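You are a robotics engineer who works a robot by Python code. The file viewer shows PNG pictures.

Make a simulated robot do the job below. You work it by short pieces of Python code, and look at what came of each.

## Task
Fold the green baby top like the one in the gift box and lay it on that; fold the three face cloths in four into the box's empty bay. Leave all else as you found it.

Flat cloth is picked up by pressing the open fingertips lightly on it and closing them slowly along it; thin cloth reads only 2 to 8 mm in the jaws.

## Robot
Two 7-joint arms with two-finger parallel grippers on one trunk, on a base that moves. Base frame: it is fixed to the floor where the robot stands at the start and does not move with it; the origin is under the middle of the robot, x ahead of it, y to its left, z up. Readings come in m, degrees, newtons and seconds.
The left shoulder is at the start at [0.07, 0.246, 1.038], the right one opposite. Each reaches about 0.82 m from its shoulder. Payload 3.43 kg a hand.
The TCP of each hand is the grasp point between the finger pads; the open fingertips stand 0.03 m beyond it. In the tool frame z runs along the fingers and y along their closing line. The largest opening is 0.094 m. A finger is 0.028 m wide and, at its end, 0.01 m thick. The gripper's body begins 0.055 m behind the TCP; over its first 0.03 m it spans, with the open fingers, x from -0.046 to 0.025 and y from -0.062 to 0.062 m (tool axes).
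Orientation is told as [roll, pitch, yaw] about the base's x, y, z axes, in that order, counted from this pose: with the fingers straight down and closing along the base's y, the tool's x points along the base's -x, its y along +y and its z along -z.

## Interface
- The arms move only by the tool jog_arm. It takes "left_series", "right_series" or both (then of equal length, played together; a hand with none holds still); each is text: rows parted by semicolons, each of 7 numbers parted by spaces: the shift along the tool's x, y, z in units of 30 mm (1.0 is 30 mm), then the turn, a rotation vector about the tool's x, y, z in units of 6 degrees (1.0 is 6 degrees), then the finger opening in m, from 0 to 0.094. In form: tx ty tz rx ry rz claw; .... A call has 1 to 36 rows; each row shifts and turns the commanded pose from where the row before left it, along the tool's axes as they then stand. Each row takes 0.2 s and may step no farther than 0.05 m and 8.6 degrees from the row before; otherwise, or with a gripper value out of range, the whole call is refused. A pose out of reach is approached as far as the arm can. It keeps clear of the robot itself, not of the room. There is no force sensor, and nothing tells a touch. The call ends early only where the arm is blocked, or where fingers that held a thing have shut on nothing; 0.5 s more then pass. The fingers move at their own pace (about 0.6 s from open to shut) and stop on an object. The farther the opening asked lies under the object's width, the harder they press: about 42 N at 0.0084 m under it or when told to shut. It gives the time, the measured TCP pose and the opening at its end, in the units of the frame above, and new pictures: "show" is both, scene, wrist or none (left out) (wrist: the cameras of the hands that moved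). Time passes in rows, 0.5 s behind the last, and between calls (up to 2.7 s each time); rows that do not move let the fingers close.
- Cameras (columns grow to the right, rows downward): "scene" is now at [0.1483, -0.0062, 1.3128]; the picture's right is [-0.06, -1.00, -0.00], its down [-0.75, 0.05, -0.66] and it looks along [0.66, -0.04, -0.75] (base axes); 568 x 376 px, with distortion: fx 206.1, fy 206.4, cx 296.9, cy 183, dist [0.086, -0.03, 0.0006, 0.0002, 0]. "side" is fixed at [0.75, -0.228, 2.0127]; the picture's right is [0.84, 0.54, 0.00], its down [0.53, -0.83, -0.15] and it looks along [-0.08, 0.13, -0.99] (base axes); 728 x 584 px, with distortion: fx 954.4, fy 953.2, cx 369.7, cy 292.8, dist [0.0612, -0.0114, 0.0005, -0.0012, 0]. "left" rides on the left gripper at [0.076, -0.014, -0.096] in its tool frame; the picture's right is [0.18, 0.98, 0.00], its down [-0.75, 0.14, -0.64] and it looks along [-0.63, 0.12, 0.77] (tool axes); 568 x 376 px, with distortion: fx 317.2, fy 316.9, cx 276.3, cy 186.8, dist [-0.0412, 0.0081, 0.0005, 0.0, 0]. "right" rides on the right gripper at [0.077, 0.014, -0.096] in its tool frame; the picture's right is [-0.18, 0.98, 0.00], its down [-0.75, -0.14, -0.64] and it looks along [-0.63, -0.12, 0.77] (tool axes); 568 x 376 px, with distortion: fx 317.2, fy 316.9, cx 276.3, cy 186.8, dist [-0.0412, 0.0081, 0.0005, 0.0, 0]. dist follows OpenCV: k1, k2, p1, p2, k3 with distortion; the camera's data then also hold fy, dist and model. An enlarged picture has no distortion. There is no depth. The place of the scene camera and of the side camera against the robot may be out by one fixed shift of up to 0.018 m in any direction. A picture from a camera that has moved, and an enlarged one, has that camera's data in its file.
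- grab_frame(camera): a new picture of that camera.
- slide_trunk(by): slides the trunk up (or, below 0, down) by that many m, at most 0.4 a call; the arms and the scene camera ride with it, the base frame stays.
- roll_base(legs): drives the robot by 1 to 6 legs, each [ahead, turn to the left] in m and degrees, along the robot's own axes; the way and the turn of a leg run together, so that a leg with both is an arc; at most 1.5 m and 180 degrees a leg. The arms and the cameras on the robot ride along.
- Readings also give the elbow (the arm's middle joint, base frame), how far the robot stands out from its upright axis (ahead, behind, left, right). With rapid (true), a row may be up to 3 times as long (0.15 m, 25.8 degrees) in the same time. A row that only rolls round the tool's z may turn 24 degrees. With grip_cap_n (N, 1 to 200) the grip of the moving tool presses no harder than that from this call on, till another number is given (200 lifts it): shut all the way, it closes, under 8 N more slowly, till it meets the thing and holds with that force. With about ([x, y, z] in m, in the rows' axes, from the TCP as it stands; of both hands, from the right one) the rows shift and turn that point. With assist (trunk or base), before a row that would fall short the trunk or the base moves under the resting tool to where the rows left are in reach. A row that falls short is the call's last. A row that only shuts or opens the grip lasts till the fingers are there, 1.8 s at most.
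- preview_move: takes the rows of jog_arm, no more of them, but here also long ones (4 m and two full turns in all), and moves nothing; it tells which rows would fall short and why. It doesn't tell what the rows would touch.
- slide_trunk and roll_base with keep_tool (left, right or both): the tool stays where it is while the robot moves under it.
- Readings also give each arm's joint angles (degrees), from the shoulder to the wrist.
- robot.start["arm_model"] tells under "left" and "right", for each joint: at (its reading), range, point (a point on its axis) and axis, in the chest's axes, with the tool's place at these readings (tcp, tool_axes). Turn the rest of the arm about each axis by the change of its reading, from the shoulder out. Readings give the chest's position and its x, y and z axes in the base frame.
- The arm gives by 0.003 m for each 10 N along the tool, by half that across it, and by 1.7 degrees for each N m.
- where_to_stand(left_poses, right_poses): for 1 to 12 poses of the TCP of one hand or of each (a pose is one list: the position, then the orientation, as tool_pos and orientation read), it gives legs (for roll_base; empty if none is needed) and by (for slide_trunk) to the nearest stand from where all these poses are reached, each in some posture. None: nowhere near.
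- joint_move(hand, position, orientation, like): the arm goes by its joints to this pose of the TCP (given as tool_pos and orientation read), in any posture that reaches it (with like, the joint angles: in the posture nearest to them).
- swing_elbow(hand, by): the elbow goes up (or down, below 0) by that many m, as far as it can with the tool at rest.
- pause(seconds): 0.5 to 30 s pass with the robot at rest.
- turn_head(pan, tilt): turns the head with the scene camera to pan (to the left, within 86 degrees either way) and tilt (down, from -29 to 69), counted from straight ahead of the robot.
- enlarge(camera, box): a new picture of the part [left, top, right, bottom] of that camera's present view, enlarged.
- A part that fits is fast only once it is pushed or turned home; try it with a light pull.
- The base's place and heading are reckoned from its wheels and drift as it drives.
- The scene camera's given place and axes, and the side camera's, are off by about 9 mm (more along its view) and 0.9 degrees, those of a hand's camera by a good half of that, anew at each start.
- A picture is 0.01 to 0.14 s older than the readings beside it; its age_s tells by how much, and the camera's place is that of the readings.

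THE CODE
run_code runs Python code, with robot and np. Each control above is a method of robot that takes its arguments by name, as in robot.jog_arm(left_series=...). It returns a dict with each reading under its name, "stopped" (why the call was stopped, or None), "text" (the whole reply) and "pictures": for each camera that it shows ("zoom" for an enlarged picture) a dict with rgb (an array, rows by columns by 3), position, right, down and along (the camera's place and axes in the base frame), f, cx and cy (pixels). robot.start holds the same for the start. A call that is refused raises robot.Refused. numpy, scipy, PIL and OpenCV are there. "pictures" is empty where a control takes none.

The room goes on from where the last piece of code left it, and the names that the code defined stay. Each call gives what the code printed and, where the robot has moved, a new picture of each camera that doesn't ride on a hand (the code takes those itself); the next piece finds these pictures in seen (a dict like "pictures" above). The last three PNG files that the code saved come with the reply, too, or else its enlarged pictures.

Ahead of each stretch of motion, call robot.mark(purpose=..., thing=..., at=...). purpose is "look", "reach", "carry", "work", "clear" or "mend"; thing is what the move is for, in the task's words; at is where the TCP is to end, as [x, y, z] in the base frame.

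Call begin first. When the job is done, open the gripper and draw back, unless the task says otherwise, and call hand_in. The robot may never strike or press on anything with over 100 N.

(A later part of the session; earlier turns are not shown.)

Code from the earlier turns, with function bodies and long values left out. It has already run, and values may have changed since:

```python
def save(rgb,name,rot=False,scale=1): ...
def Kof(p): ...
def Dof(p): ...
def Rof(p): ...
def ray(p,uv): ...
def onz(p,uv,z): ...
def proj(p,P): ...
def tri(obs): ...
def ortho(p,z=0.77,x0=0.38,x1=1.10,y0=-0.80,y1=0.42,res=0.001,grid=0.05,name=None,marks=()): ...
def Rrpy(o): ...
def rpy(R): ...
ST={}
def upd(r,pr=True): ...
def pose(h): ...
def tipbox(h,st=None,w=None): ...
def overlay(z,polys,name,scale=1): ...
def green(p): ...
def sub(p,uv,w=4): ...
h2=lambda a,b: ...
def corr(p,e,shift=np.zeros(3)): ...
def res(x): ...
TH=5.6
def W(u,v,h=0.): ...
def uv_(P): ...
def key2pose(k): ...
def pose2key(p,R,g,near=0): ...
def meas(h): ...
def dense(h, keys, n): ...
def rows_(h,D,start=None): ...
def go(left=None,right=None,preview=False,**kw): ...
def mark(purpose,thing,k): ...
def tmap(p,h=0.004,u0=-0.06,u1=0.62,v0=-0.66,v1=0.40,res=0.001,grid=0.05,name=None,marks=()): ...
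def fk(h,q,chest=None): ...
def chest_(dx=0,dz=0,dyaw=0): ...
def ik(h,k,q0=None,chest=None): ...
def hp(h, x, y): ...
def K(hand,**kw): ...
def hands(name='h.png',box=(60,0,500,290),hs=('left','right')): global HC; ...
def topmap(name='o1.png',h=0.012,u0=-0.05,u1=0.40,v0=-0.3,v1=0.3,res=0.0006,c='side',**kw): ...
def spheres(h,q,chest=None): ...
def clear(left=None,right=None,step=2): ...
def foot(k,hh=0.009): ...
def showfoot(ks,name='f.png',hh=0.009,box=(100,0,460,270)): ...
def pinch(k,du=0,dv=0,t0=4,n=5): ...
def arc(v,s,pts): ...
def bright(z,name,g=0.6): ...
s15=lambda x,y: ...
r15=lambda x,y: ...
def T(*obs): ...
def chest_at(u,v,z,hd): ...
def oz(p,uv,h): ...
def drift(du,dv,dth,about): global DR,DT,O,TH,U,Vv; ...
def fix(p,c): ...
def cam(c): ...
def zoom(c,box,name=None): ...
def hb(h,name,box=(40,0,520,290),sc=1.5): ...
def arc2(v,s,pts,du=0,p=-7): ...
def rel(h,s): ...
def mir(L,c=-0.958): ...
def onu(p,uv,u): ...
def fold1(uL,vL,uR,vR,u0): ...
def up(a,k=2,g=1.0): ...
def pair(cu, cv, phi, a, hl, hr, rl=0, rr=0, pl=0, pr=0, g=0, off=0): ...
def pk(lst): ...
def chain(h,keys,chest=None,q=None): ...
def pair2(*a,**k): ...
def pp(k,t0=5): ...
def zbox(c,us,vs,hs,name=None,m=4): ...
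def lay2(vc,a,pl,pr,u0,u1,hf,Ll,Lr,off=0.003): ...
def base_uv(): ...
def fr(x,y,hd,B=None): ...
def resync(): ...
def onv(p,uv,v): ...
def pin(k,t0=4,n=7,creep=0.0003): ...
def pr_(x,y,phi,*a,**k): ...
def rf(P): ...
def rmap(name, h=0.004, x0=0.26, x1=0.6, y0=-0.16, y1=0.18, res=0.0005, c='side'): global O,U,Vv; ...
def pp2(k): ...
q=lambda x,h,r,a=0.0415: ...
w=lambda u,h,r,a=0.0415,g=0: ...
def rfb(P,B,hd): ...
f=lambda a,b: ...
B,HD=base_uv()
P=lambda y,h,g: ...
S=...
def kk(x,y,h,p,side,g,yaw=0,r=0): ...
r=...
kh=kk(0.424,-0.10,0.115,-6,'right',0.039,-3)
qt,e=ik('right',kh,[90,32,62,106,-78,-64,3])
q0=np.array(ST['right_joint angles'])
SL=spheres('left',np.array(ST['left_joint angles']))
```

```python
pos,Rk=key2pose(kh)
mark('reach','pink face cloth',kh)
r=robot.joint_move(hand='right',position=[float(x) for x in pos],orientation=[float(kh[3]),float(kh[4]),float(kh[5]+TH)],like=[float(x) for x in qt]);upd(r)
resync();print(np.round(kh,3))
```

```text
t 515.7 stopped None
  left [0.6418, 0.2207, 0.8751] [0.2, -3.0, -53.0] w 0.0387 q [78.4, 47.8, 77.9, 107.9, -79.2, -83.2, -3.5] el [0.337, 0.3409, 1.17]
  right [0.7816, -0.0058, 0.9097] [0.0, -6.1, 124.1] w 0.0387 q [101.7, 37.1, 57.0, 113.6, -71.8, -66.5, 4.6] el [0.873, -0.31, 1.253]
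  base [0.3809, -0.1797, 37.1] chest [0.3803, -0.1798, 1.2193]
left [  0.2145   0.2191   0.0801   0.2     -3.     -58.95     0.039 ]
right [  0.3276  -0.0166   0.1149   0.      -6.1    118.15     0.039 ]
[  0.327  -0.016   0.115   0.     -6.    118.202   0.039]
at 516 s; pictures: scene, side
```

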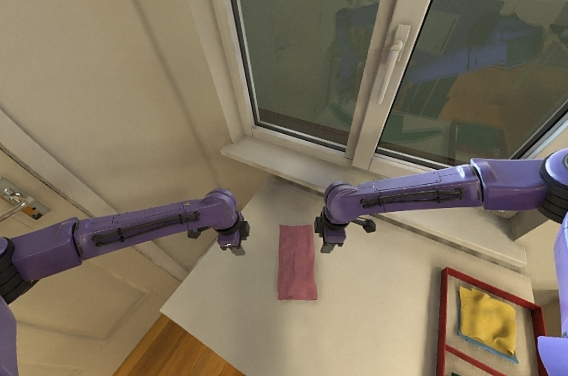

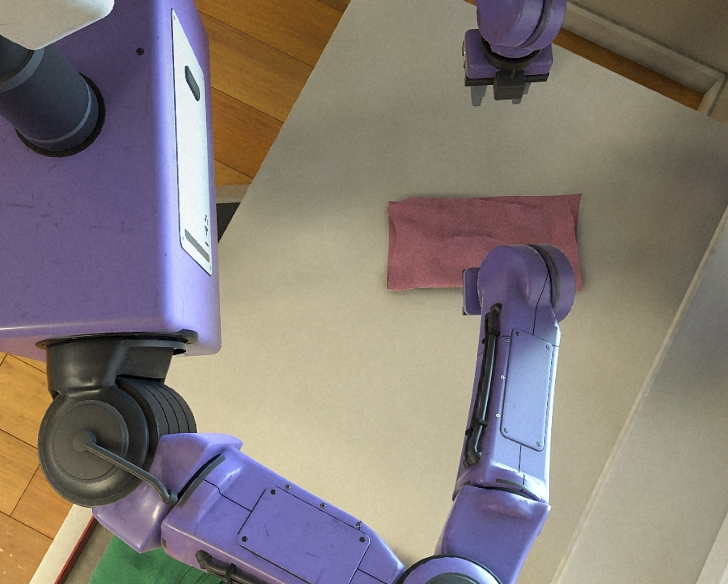

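```python
kL=kk(0.4305,0.033,0.0054,-4,'left',0.039,-3);kR=kk(0.425,-0.064,0.0058,-6,'right',0.039,-3)
a=kL.copy();a[2]=0.04;b=kR.copy();b[2]=0.04
S=dict(left=[(5,kk(0.437,0.085,0.068,-4,'left',0.039,-2)),(10,a)],right=[(10,b)])
r=go(**S,preview=True);clear(**S)
if 'every row' in r['text']:
    mark('reach','pink face cloth',kL);r=go(**S)
    showfoot({'left':kL,'right':kR},hh=0.005,box=(120,0,440,212))
```

```text
left max step [0.018 0.535]
right max step [0.011 0.016]
every row is in reach
clearance [0.119, 0.074, 0.035, 0.0, -0.017]
t 518.2 stopped None
  left at [  0.264    0.1017   0.0401  -0.3     -3.8    -61.35     0.0387] err [ 0.0003  0.001   0.0001 -0.3     0.2     0.4482] q [73.9, 26.0, 76.4, 97.5, -83.3, -81.0, 6.1] el [0.434, 0.297, 1.137]
  right at [  0.3083   0.0154   0.0402   0.1     -6.     118.15     0.0387] err [-0.0008  0.0005  0.0002  0.1     0.     -0.0518] q [91.4, 26.5, 55.7, 103.4, -80.1, -59.8, 7.1] el [0.865, -0.256, 1.209]
at 518 s; pictures: scene, side, f.png
```

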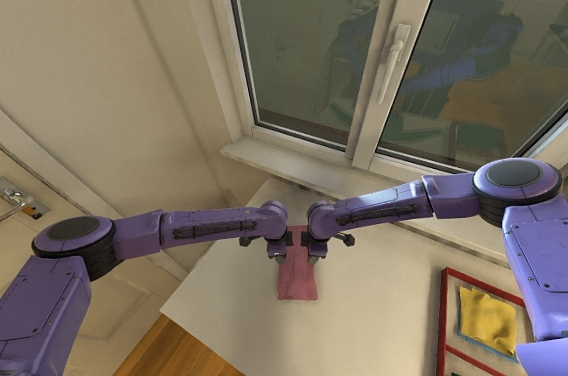

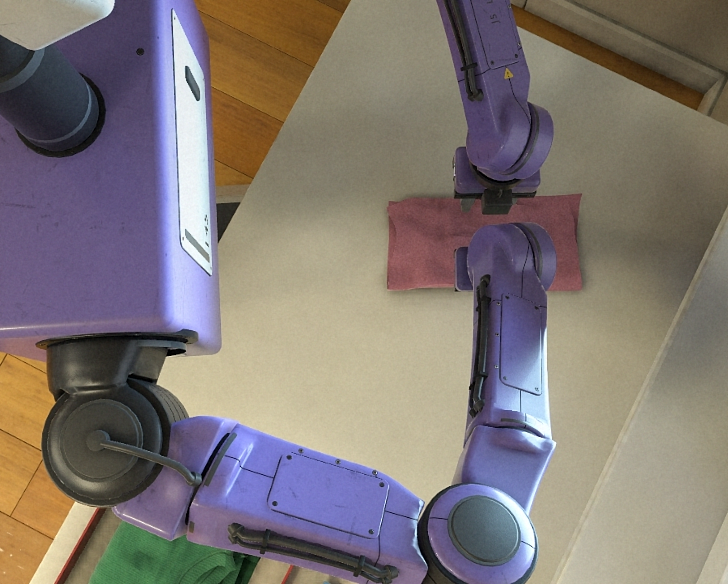

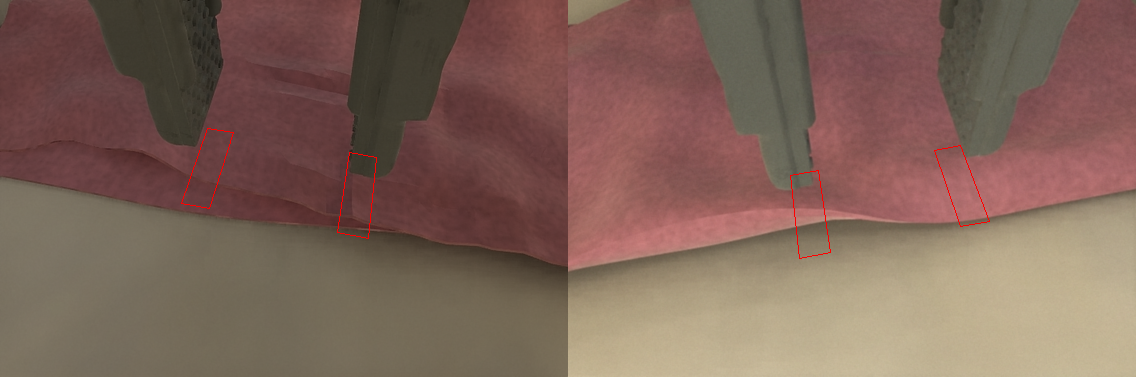

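```python
kL=kk(0.4305,0.0315,0.0052,-4.5,'left',0.037,-3);kR=kk(0.425,-0.0605,0.0056,-7.5,'right',0.037,-4)
def pp3(k):
    a=k.copy();a[2]+=0.012
    return [(3,a)]+pin(k,5,7)
S=dict(left=pp3(kL),right=pp3(kR))
r=go(**S,preview=True)
if 'every row' in r['text']:
    mark('reach','pink face cloth',kL);r=go(**S)
    hands('h.png',box=(130,0,430,200));rmap('o1.png',y0=-0.14,y1=0.1,res=0.0004)
```

```text
left max step [0.009 0.223]
right max step [0.009 0.804]
every row is in reach
t 532.6 stopped None
  left at [  0.2642   0.099    0.0078   0.      -4.9    -61.45     0.0031] err [-0.0002 -0.0005  0.0016  0.     -0.4     0.3482] q [70.3, 24.9, 75.6, 93.9, -87.5, -76.5, 3.4] el [0.434, 0.29, 1.119]
  right at [  0.3061   0.0182   0.0083  -0.1     -7.5    117.25     0.0081] err [-0.0013  0.0003  0.0017 -0.1     0.      0.0482] q [87.6, 25.0, 54.3, 99.8, -84.1, -54.8, 6.5] el [0.862, -0.25, 1.19]
at 533 s; pictures: scene, side, h.png, o1.png
```

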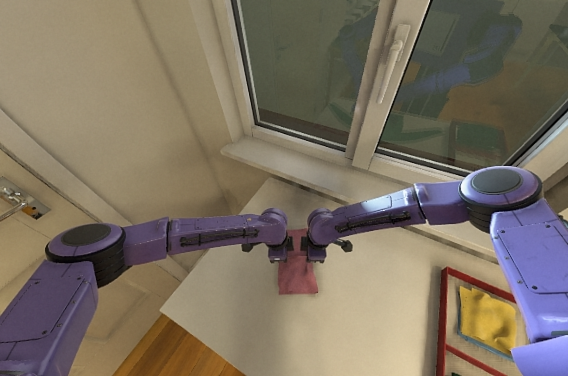

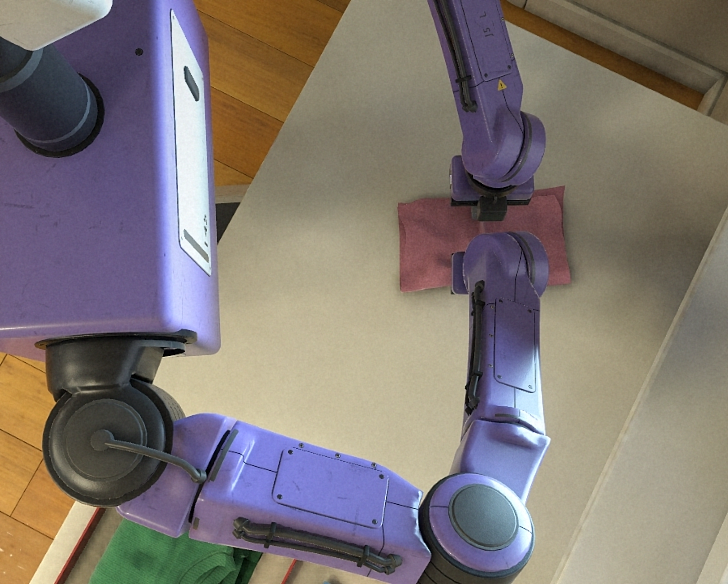

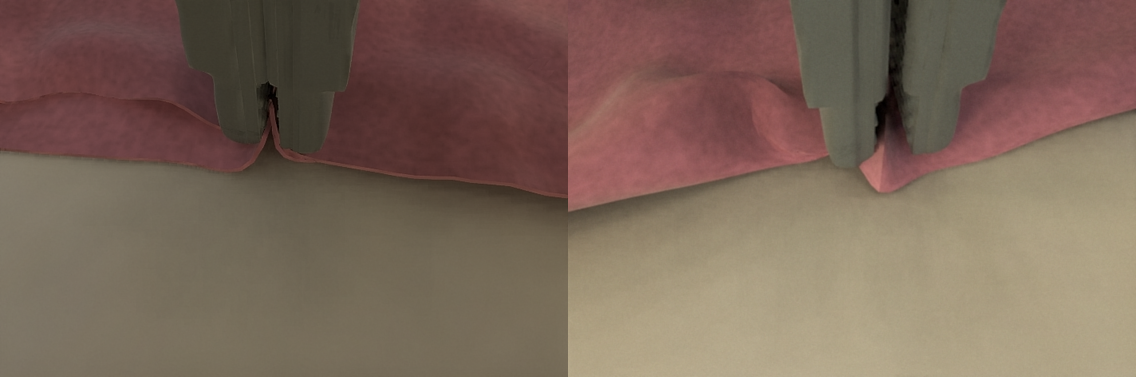

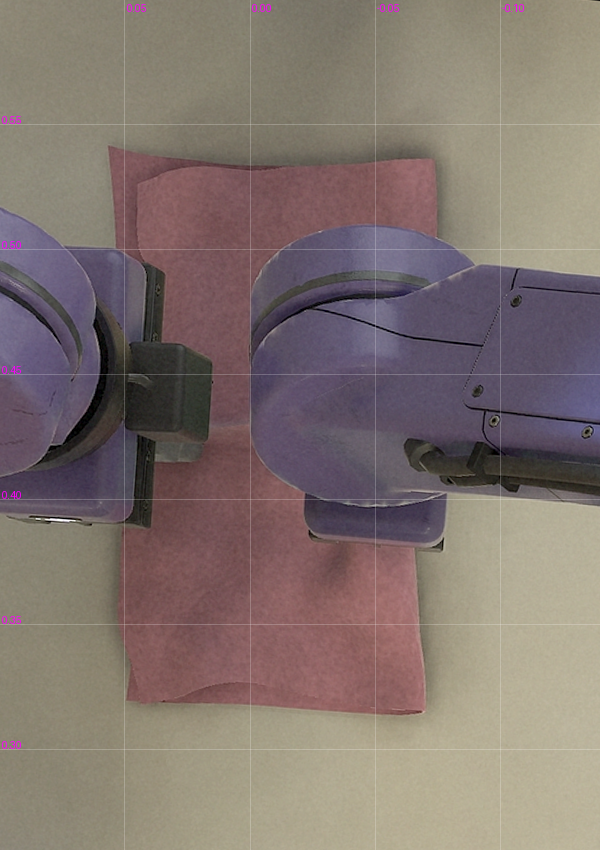

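```python
S=dict(left=[(5,kk(0.43,0.0315,0.06,-4.5,'left',0,-2)),(13,kk(0.44,0.02,0.195,-4.5,'left',0,0))],right=[(5,kk(0.427,-0.0605,0.0605,-7.5,'right',0,-3)),(13,kk(0.44,-0.0725,0.1955,-7.5,'right',0,0))])
r=go(**S,preview=True)
if 'every row' in r['text']:
    mark('work','pink face cloth',S['left'][-1][1]);r=go(**S)
    hands('h.png',box=(100,0,460,238));z=zbox('scene',(0.24,0.36),(-0.02,0.13),(0.05,0.2));save(up(z['rgb'],1.5,0.8),'o2.png')
```

```text
left max step [0.022 0.317]
right max step [0.022 0.485]
every row is in reach
t 535.7 stopped None
  left at [  0.2793   0.0946   0.1947   0.      -4.8    -58.65     0.003 ] err [ 0.0008  0.     -0.0003  0.     -0.3     0.1482] q [90.3, 27.9, 83.5, 105.2, -61.8, -94.8, 15.9] el [0.436, 0.309, 1.216]
  right at [  0.3261   0.0157   0.1956  -0.1     -7.6    121.35     0.0077] err [-0.0003  0.0003  0.0001 -0.1    -0.1     0.1482] q [108.8, 35.4, 63.6, 112.1, -57.5, -74.6, 1.3] el [0.866, -0.304, 1.286]
at 536 s; pictures: scene, side, h.png, o2.png
```

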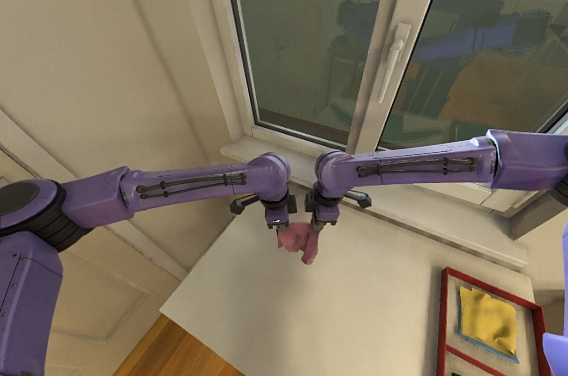

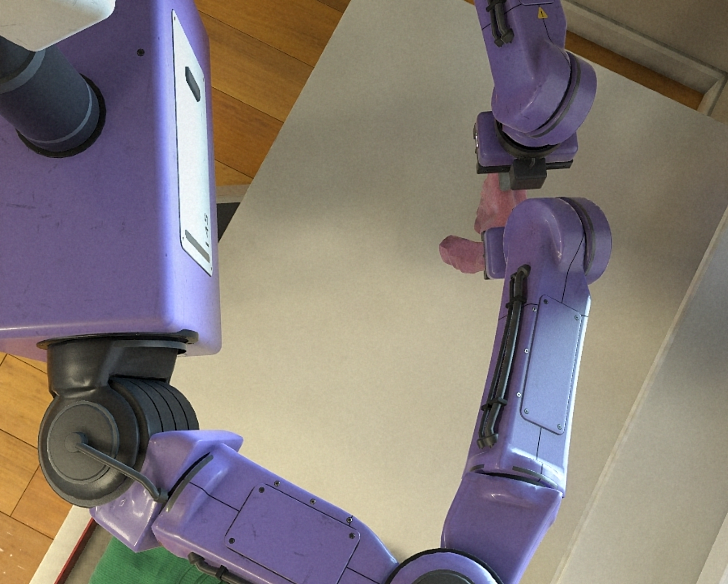

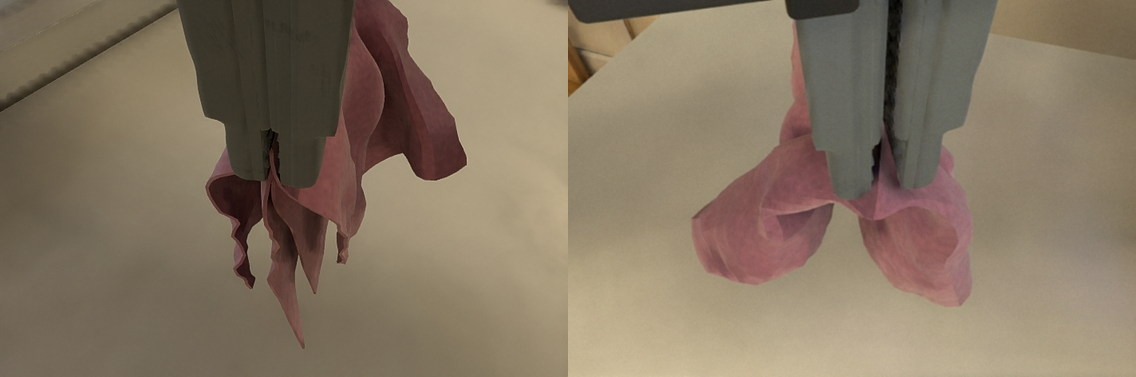

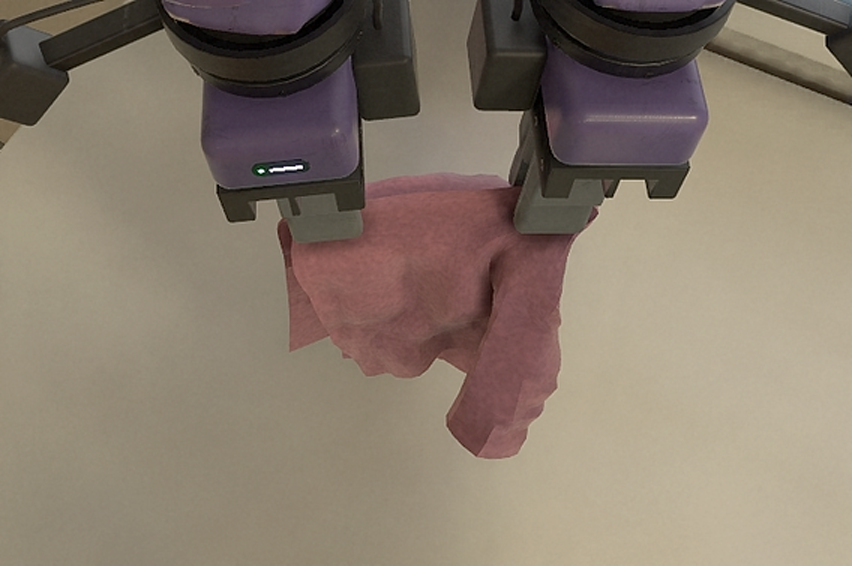

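```python
q=lambda x,h,r,a=0.0463:pr_(x,-0.026,0,a,h,h+0.0005,-r,r,-4.5,-7.5)
S=pk([(6,q(0.365,0.128,0)),(10,q(0.398,0.107,3)),(14,q(0.445,0.065,8)),(18,q(0.49,0.03,12)),(24,q(0.555,0.02,13))])
r=go(**S,preview=True)
if 'every row' in r['text']:
    mark('work','pink face cloth',S['left'][-1][1]);r=go(**S)
    hands('h.png',box=(0,0,568,376));rmap('o1.png',x0=0.38,x1=0.62,y0=-0.14,y1=0.08,res=0.0003);rmap('o2.png',c='scene',x0=0.38,x1=0.62,y0=-0.14,y1=0.08,res=0.0003)
```

```text
left max step [0.022 1.356]
right max step [0.022 1.356]
every row is in reach
t 544.5 stopped None
  left at [  0.3769   0.1545   0.0195 -13.3     -4.8    -58.75     0.003 ] err [ 0.0002  0.0001 -0.0005 -0.3    -0.3     0.0482] q [69.1, -2.6, 85.4, 32.1, -58.3, -94.1, -28.4] el [0.526, 0.187, 1.114]
  right at [  0.424    0.0757   0.0206  12.9     -7.5    121.05     0.0075] err [-0.0007  0.0005  0.0001 -0.1    -0.     -0.1518] q [77.8, 8.9, 66.4, 47.1, -43.0, -82.1, -34.5] el [0.82, -0.178, 1.145]
at 545 s; pictures: scene, side, h.png, o1.png, o2.png
```

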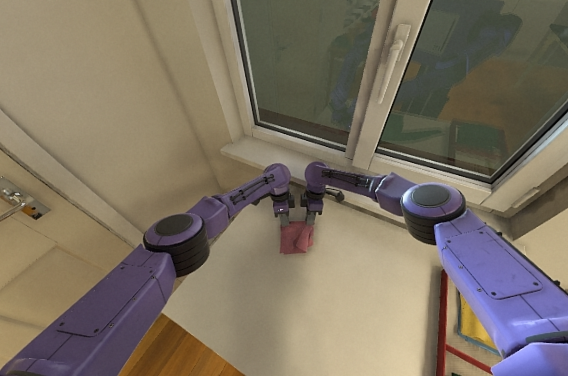

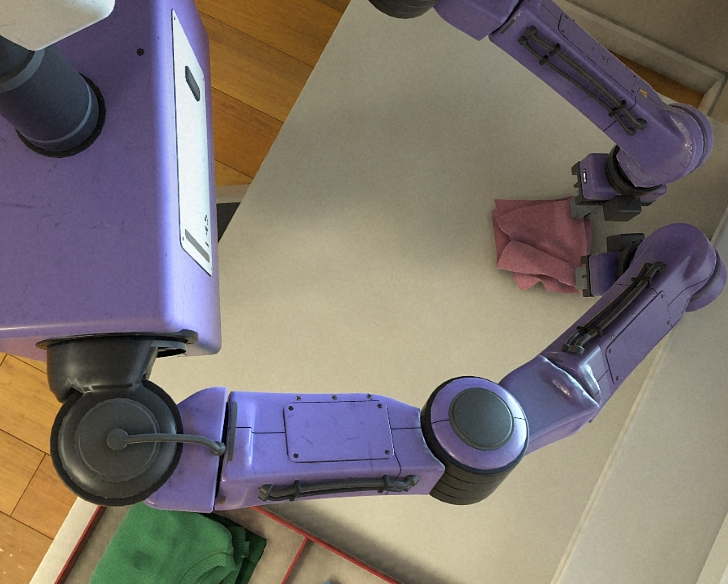

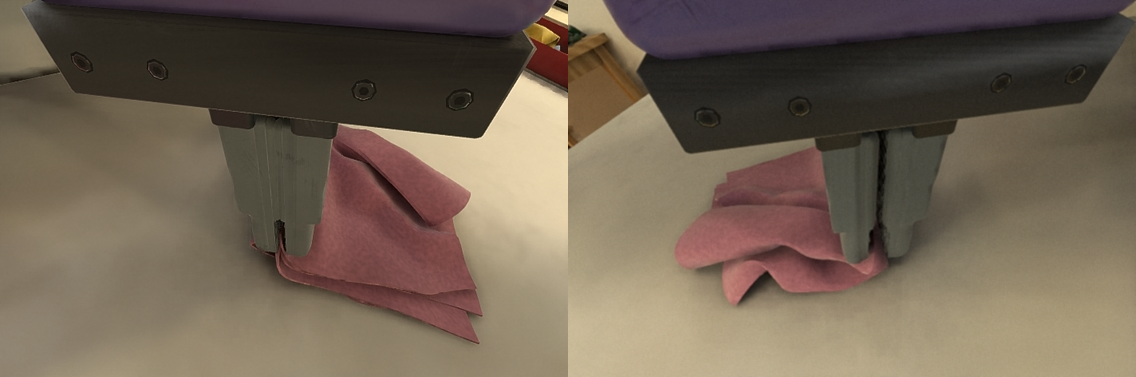

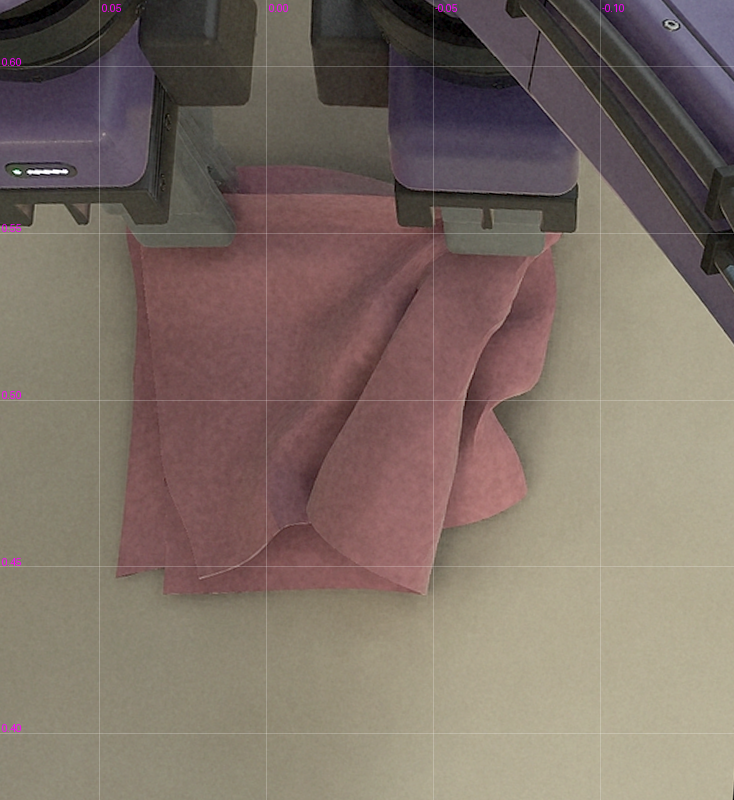

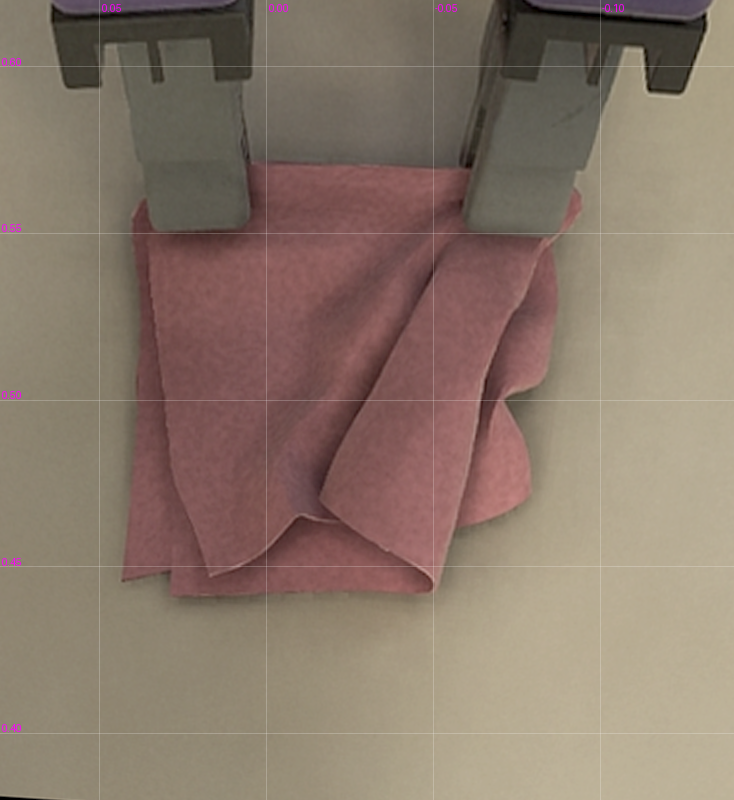

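```python
q=lambda x,h,r,g=0,a=0.0463:pr_(x,-0.026,0,a,h,h+0.0005,-r,r,-4.5,-7.5,g)
S=pk([(2,q(0.558,0.016,13)),(5,q(0.558,0.016,13,0.017)),(8,q(0.572,0.028,9,0.017))])
S['left']+=[(11,kk(0.565,0.045,0.06,-3,'left',0.02,r=-4)),(18,kk(0.52,0.15,0.09,0,'left',0.03))]
S['right']+=[(11,kk(0.565,-0.085,0.06,-5,'right',0.02,r=4)),(18,kk(0.50,-0.145,0.09,0,'right',0.02,-30))]
r=go(**S,preview=True)
if 'every row' in r['text']:
    mark('mend','pink face cloth',S['right'][-1][1]);r=go(**S)
    hands('h.png',box=(0,0,568,376));zs=rmap('o1.png',x0=0.40,x1=0.62,y0=-0.14,y1=0.08,res=0.0003);zc=rmap('o2.png',c='scene',x0=0.40,x1=0.62,y0=-0.14,y1=0.08,res=0.0003)
```

```text
left max step [0.021 1.975]
right max step [0.017 6.229]
every row is in reach
t 553.7 stopped None
  left at [  0.2796   0.2477   0.0894  -0.1      0.     -58.55     0.03  ] err [ 0.      0.0006 -0.0006 -0.1     0.      0.2482] q [81.0, 36.8, 78.8, 90.3, -71.9, -87.5, -8.9] el [0.392, 0.327, 1.173]
  right at [ 0.4146 -0.0154  0.09   -0.2     0.     91.45    0.0196] err [-0.0007  0.0001  0.     -0.2     0.      0.2482] q [101.8, 30.4, 51.5, 95.7, -63.6, -67.0, 17.5] el [0.868, -0.278, 1.253]
at 554 s; pictures: scene, side, h.png, o1.png, o2.png
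```

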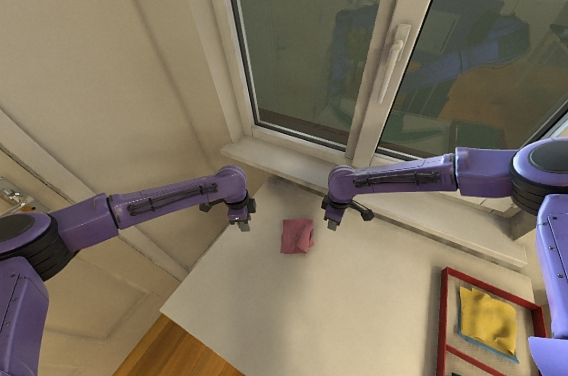

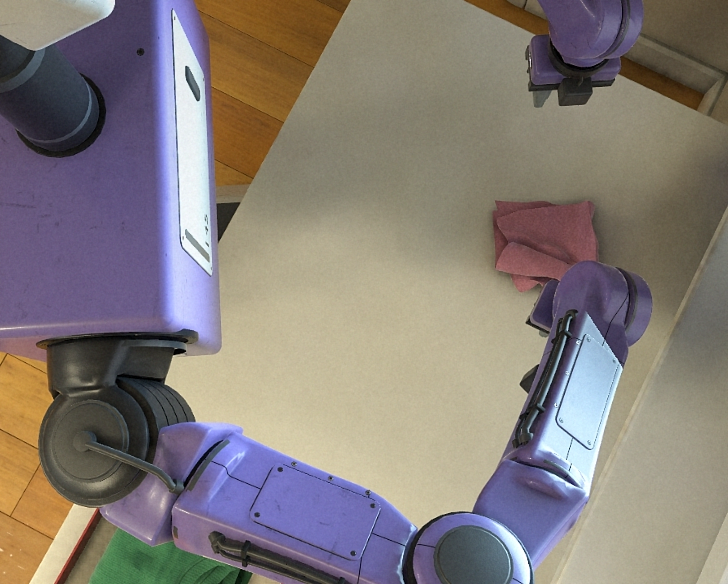

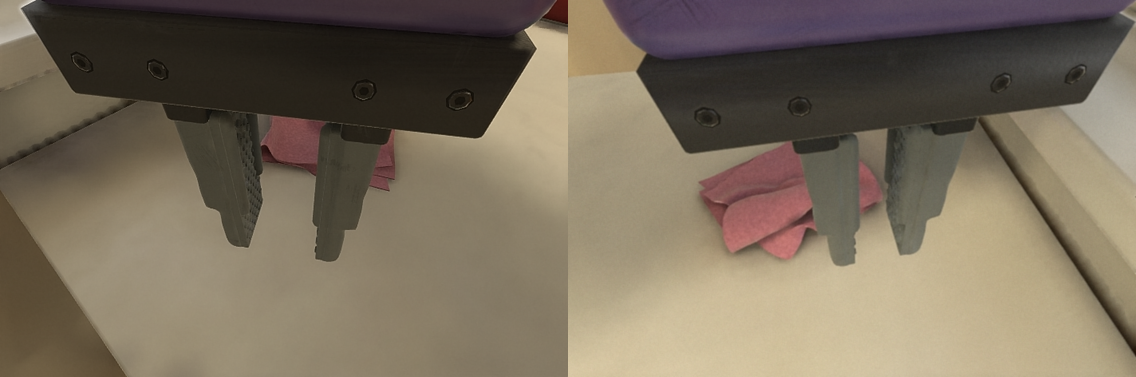

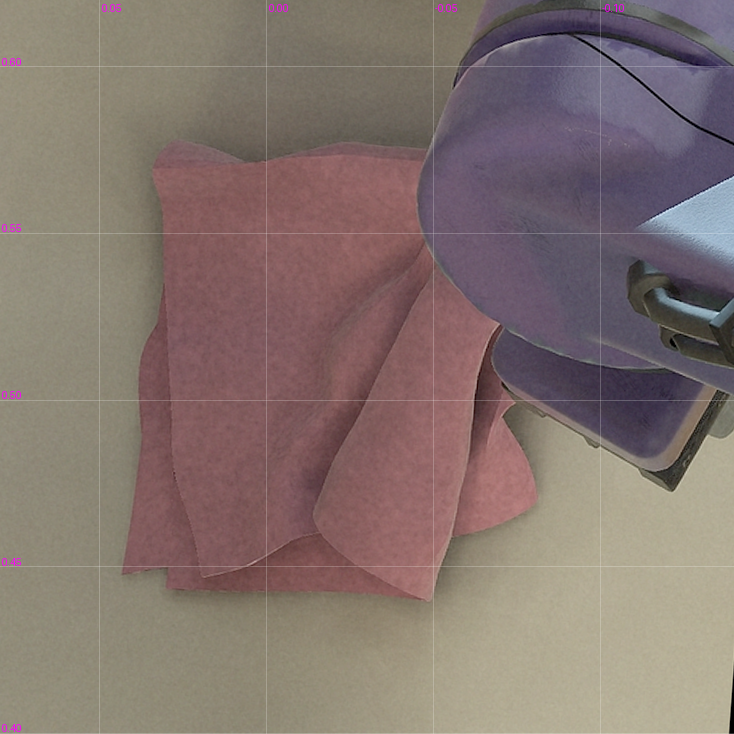

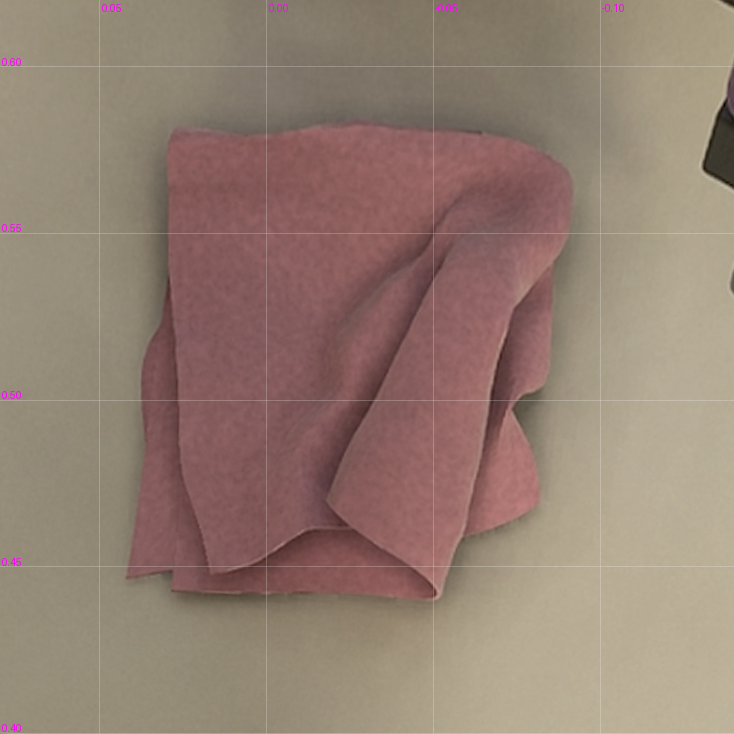

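```python
k0=kk(0.476,-0.016,0.010,0,'right',0.02,-110,r=-5.5)
a=k0.copy();a[2]=0.05
S=dict(right=[(13,a)])
r=go(**S,preview=True);clear(**S)
if 'every row' in r['text']:
    mark('mend','pink face cloth',k0);r=go(**S)
    showfoot({'right':k0},hh=0.018,box=(100,0,460,238));hands('h.png',box=(0,0,568,376),hs=('right',))
```

```text
right max step [0.015 8.544]
every row is in reach
clearance [0.158, 0.142, 0.11, 0.081, 0.059, 0.045, 0.042]
t 556.7 stopped None
  right at [ 0.3275  0.0829  0.05   -5.5    -0.1    11.25    0.0196] err [-0.0004  0.0005  0.      0.     -0.1     0.0482] q [100.8, -1.4, 43.1, 79.9, -48.9, -62.0, 103.7] el [0.798, -0.138, 1.251]
at 557 s; pictures: scene, side, f.png, h.png
```

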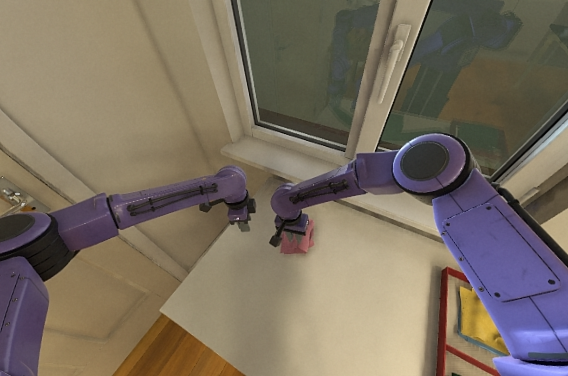

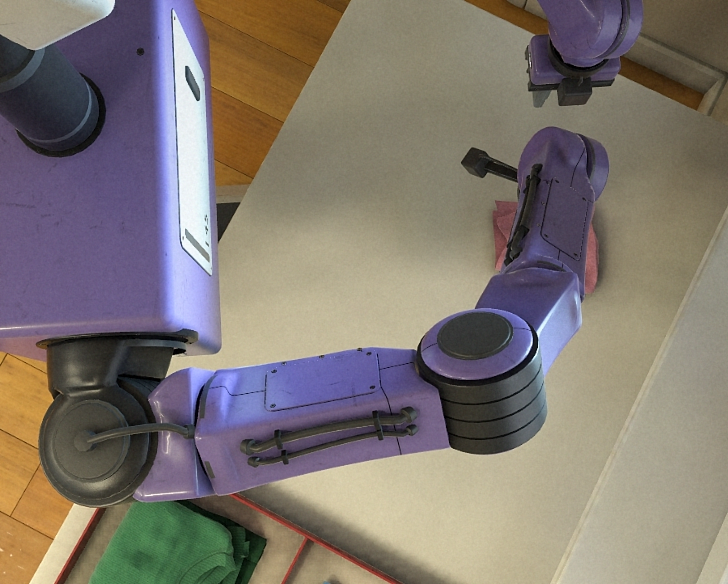

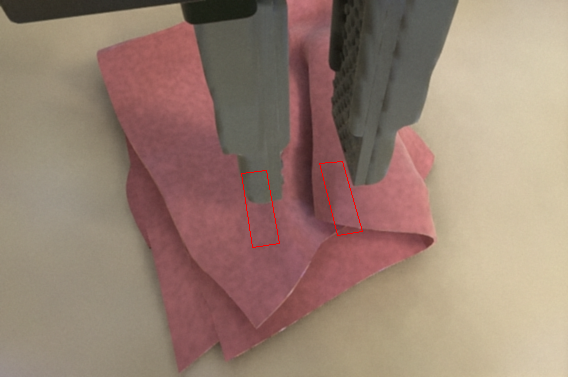

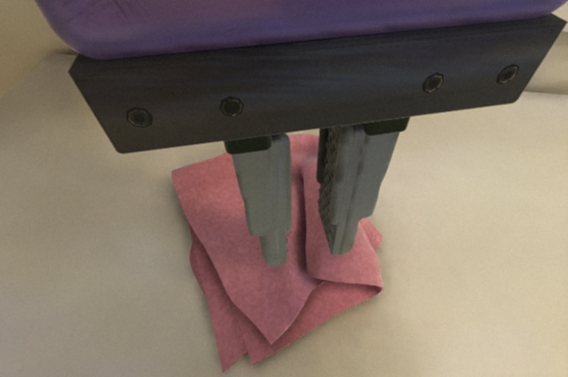

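```python
e_=np.array([-0.342,-0.94]);pin0=np.array([0.476,-0.015])-e_*0.015
def st(g,hp_,hm):
    s=g+0.01;c=pin0+e_*s/2
    return kk(c[0],c[1],(hp_+hm)/2,0,'right',g,-110,r=-np.degrees((hm-hp_)/s))
S=dict(right=[(3,st(0.02,0.022,0.025)),(6,st(0.02,0.0088,0.0115)),(7,st(0.02,0.0088,0.0115)),(12,st(0.052,0.0088,0.0105)),(19,st(0.092,0.0088,0.009))])
r=go(**S,preview=True)
if 'every row' in r['text']:
    mark('mend','pink face cloth',S['right'][-1][1]);r=go(**S)
    hands('h.png',box=(0,0,568,376),hs=('right',));zc=rmap('o2.png',c='scene',x0=0.40,x1=0.62,y0=-0.14,y1=0.08,res=0.0003)
```

```text
right max step [0.011 0.981]
every row is in reach
t 560.7 stopped None
  right at [ 0.3337  0.0489  0.0095 -0.1    -0.3    11.35    0.0918] err [-0.0007  0.001   0.0006  0.0123 -0.3     0.1482] q [98.9, 4.2, 38.3, 86.7, -60.3, -47.4, 102.6] el [0.818, -0.161, 1.242]
at 561 s; pictures: scene, side, h.png, o2.png
```

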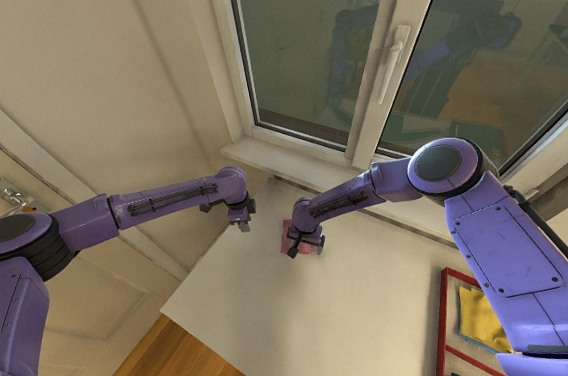

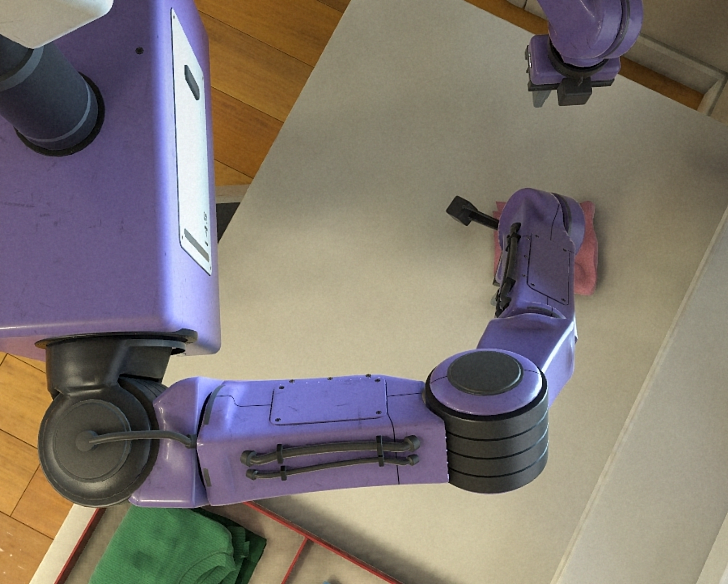

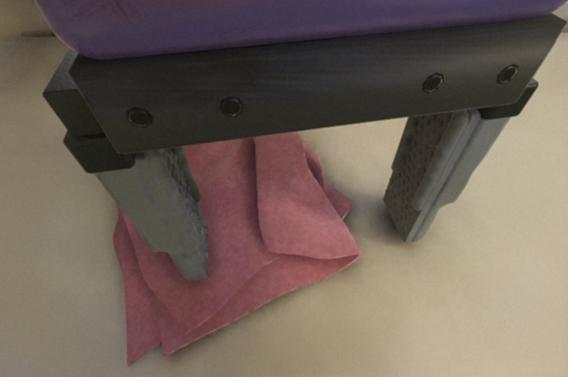

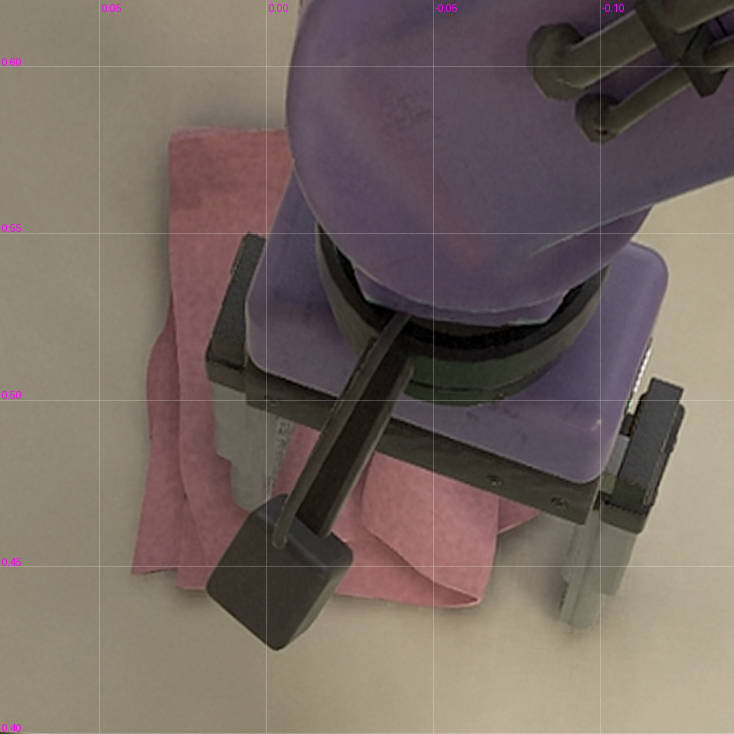

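```python
pin0=np.array([0.484,0.004])
S=dict(right=[(3,K('right',h=0.04)),(10,st(0.012,0.034,0.035))])
r=go(**S,preview=True)
mark('mend','pink face cloth',st(0.012,0.0088,0.0112));r=go(**S)
showfoot({'right':st(0.012,0.0088,0.0112)},hh=0.008,box=(100,0,460,238))
```

```text
right max step [0.014 0.508]
every row is in reach
t 563.0 stopped None
  right at [ 0.3259  0.0925  0.0343 -2.4    -0.1    11.35    0.0116] err [-0.0007 -0.0004 -0.0002  0.2044 -0.1     0.1482] q [98.3, -1.2, 43.2, 78.6, -52.0, -57.9, 102.7] el [0.799, -0.138, 1.239]
at 563 s; pictures: scene, side, f.png
```

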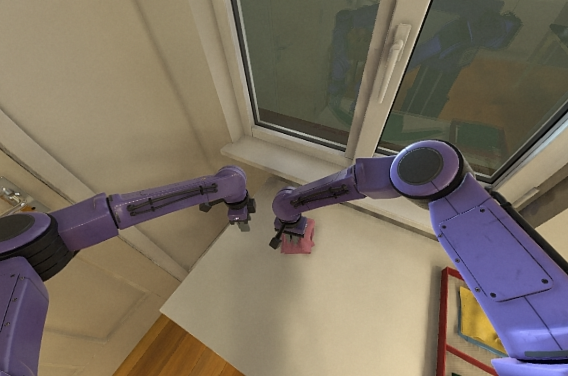

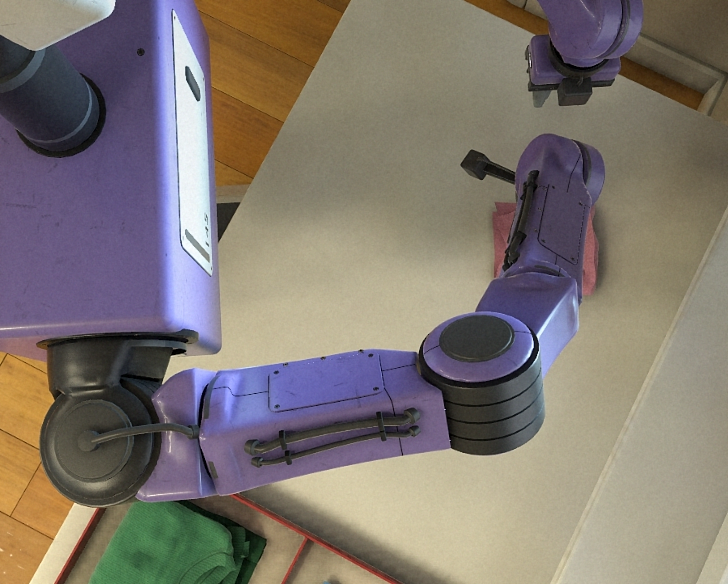

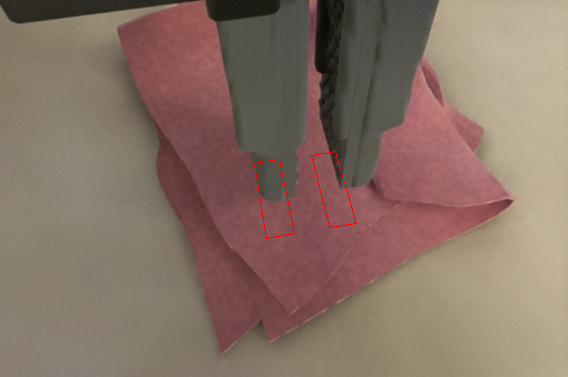

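```python
pin0=np.array([0.480,0.004])
S=dict(right=[(4,st(0.012,0.0086,0.0110)),(5,st(0.012,0.0086,0.0110)),(10,st(0.046,0.0086,0.0112)),(18,st(0.092,0.0086,0.0108))])
r=go(**S,preview=True)
if 'every row' in r['text']:
    mark('mend','pink face cloth',S['right'][-1][1]);r=go(**S)
    hands('h.png',box=(0,0,568,376),hs=('right',));zc=rmap('o2.png',c='scene',x0=0.40,x1=0.62,y0=-0.14,y1=0.08,res=0.0003)
```

```text
right max step [0.008 1.223]
every row is in reach
t 567.0 stopped None
  right at [ 0.3299  0.0525  0.0103 -1.     -0.1    11.25    0.0918] err [-0.001   0.001   0.0006  0.2358 -0.1     0.0482] q [98.9, 3.3, 38.9, 86.0, -59.0, -49.3, 103.2] el [0.815, -0.157, 1.24]
at 567 s; pictures: scene, side, h.png, o2.png
```

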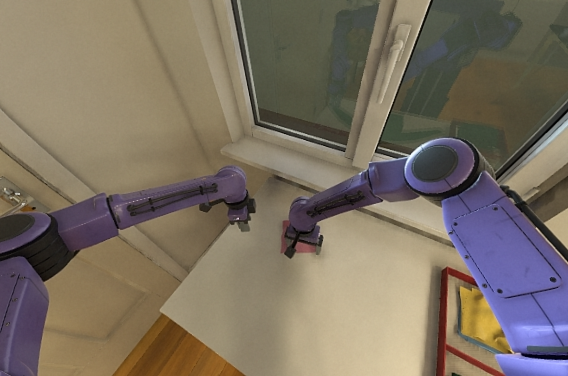

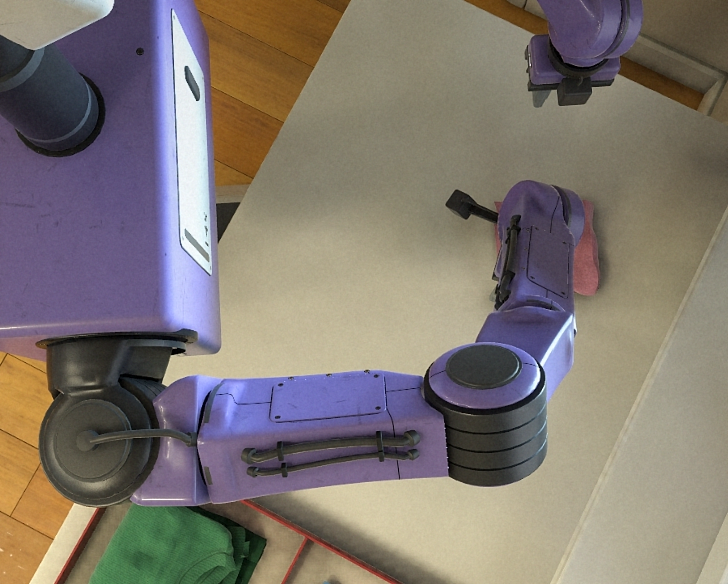

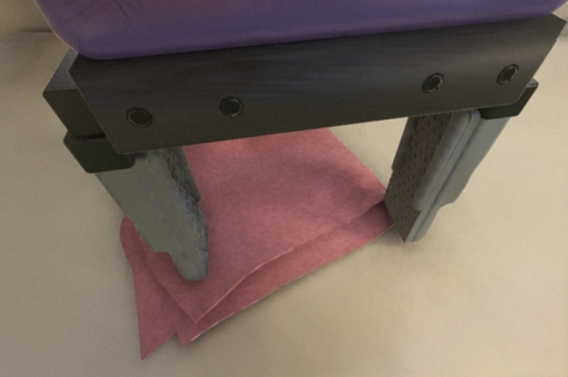

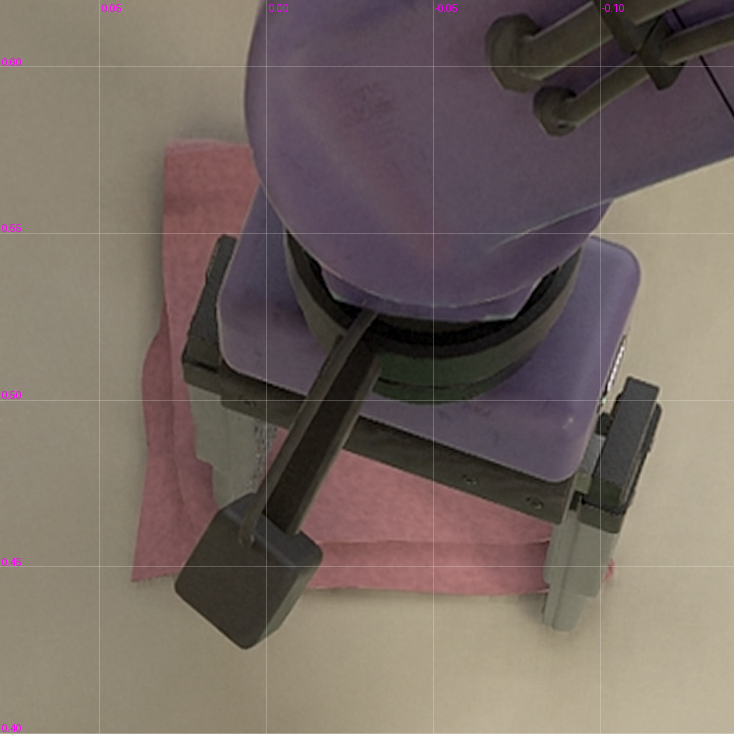

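```python
S=dict(right=[(3,K('right',h=0.04,r=0)),(8,kk(0.485,-0.10,0.075,0,'right',0.07,-77)),(19,kk(0.55,-0.16,0.08,-6,'right',0.04,0))])
r=go(**S,preview=True)
if 'every row' in r['text']:
    mark('reach','pink face cloth',S['right'][-1][1]);r=go(**S)
    hands('h.png',box=(0,0,568,376));zs=rmap('o1.png',x0=0.40,x1=0.62,y0=-0.14,y1=0.08,res=0.0003);zc=rmap('o2.png',c='scene',x0=0.40,x1=0.62,y0=-0.14,y1=0.08,res=0.0003)
```

```text
right max step [0.018 8.97 ]
every row is in reach
right max step [0.018 8.97 ]
Traceback (most recent call last):
  File "code189", line 4, in <module>
    mark('reach','pink face cloth',S['right'][-1][1]);r=go(**S)
                                                        ~~^^^^^
  File "code12", line 34, in go
    r=upd(robot.jog_arm(**a,**kw),False)
          ~~~~~~~~~~~~~^^^^^^^^^^
Refused: row 7 steps farther than a row can; nothing moved
at 567 s; pictures: scene, side
```

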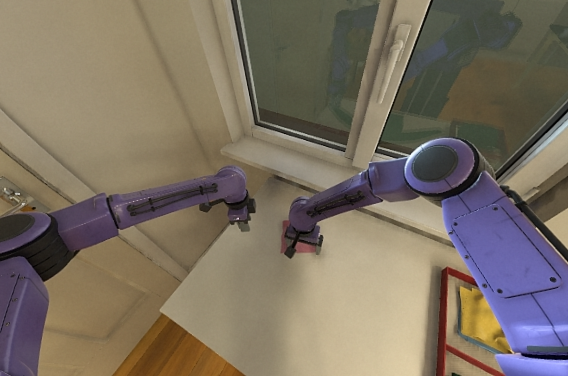

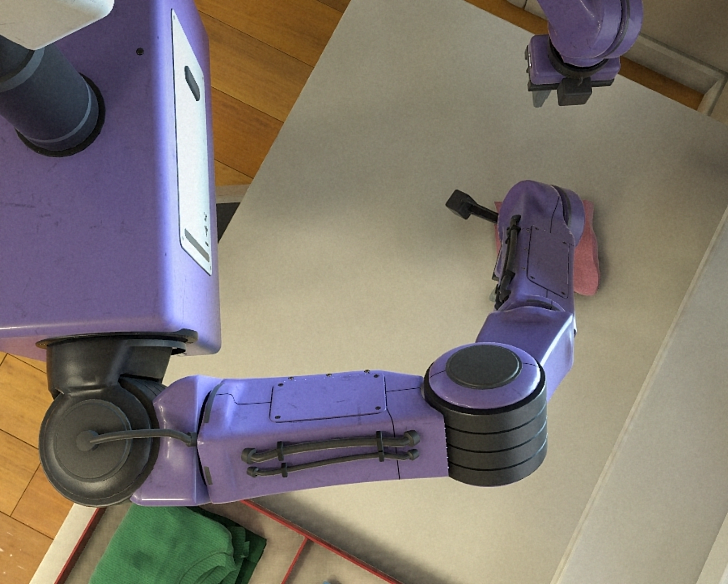

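```python
S=dict(right=[(3,K('right',h=0.04,r=0)),(8,kk(0.48,-0.095,0.075,0,'right',0.07,-82)),(21,kk(0.535,-0.17,0.08,-6,'right',0.04,0))])
mark('reach','pink face cloth',S['right'][-1][1]);r=go(**S)
hands('h.png',box=(0,0,568,376));zs=rmap('o1.png',x0=0.40,x1=0.62,y0=-0.14,y1=0.08,res=0.0003);zc=rmap('o2.png',c='scene',x0=0.40,x1=0.62,y0=-0.14,y1=0.08,res=0.0003)
```

```text
t 571.6 stopped None
  right at [  0.4571  -0.0188   0.0801   0.      -5.9    121.35     0.04  ] err [-0.0011 -0.      0.0001  0.      0.1     0.1482] q [94.7, 35.8, 58.0, 87.5, -61.5, -66.4, -25.4] el [0.874, -0.302, 1.224]
at 572 s; pictures: scene, side, h.png, o1.png, o2.png
```

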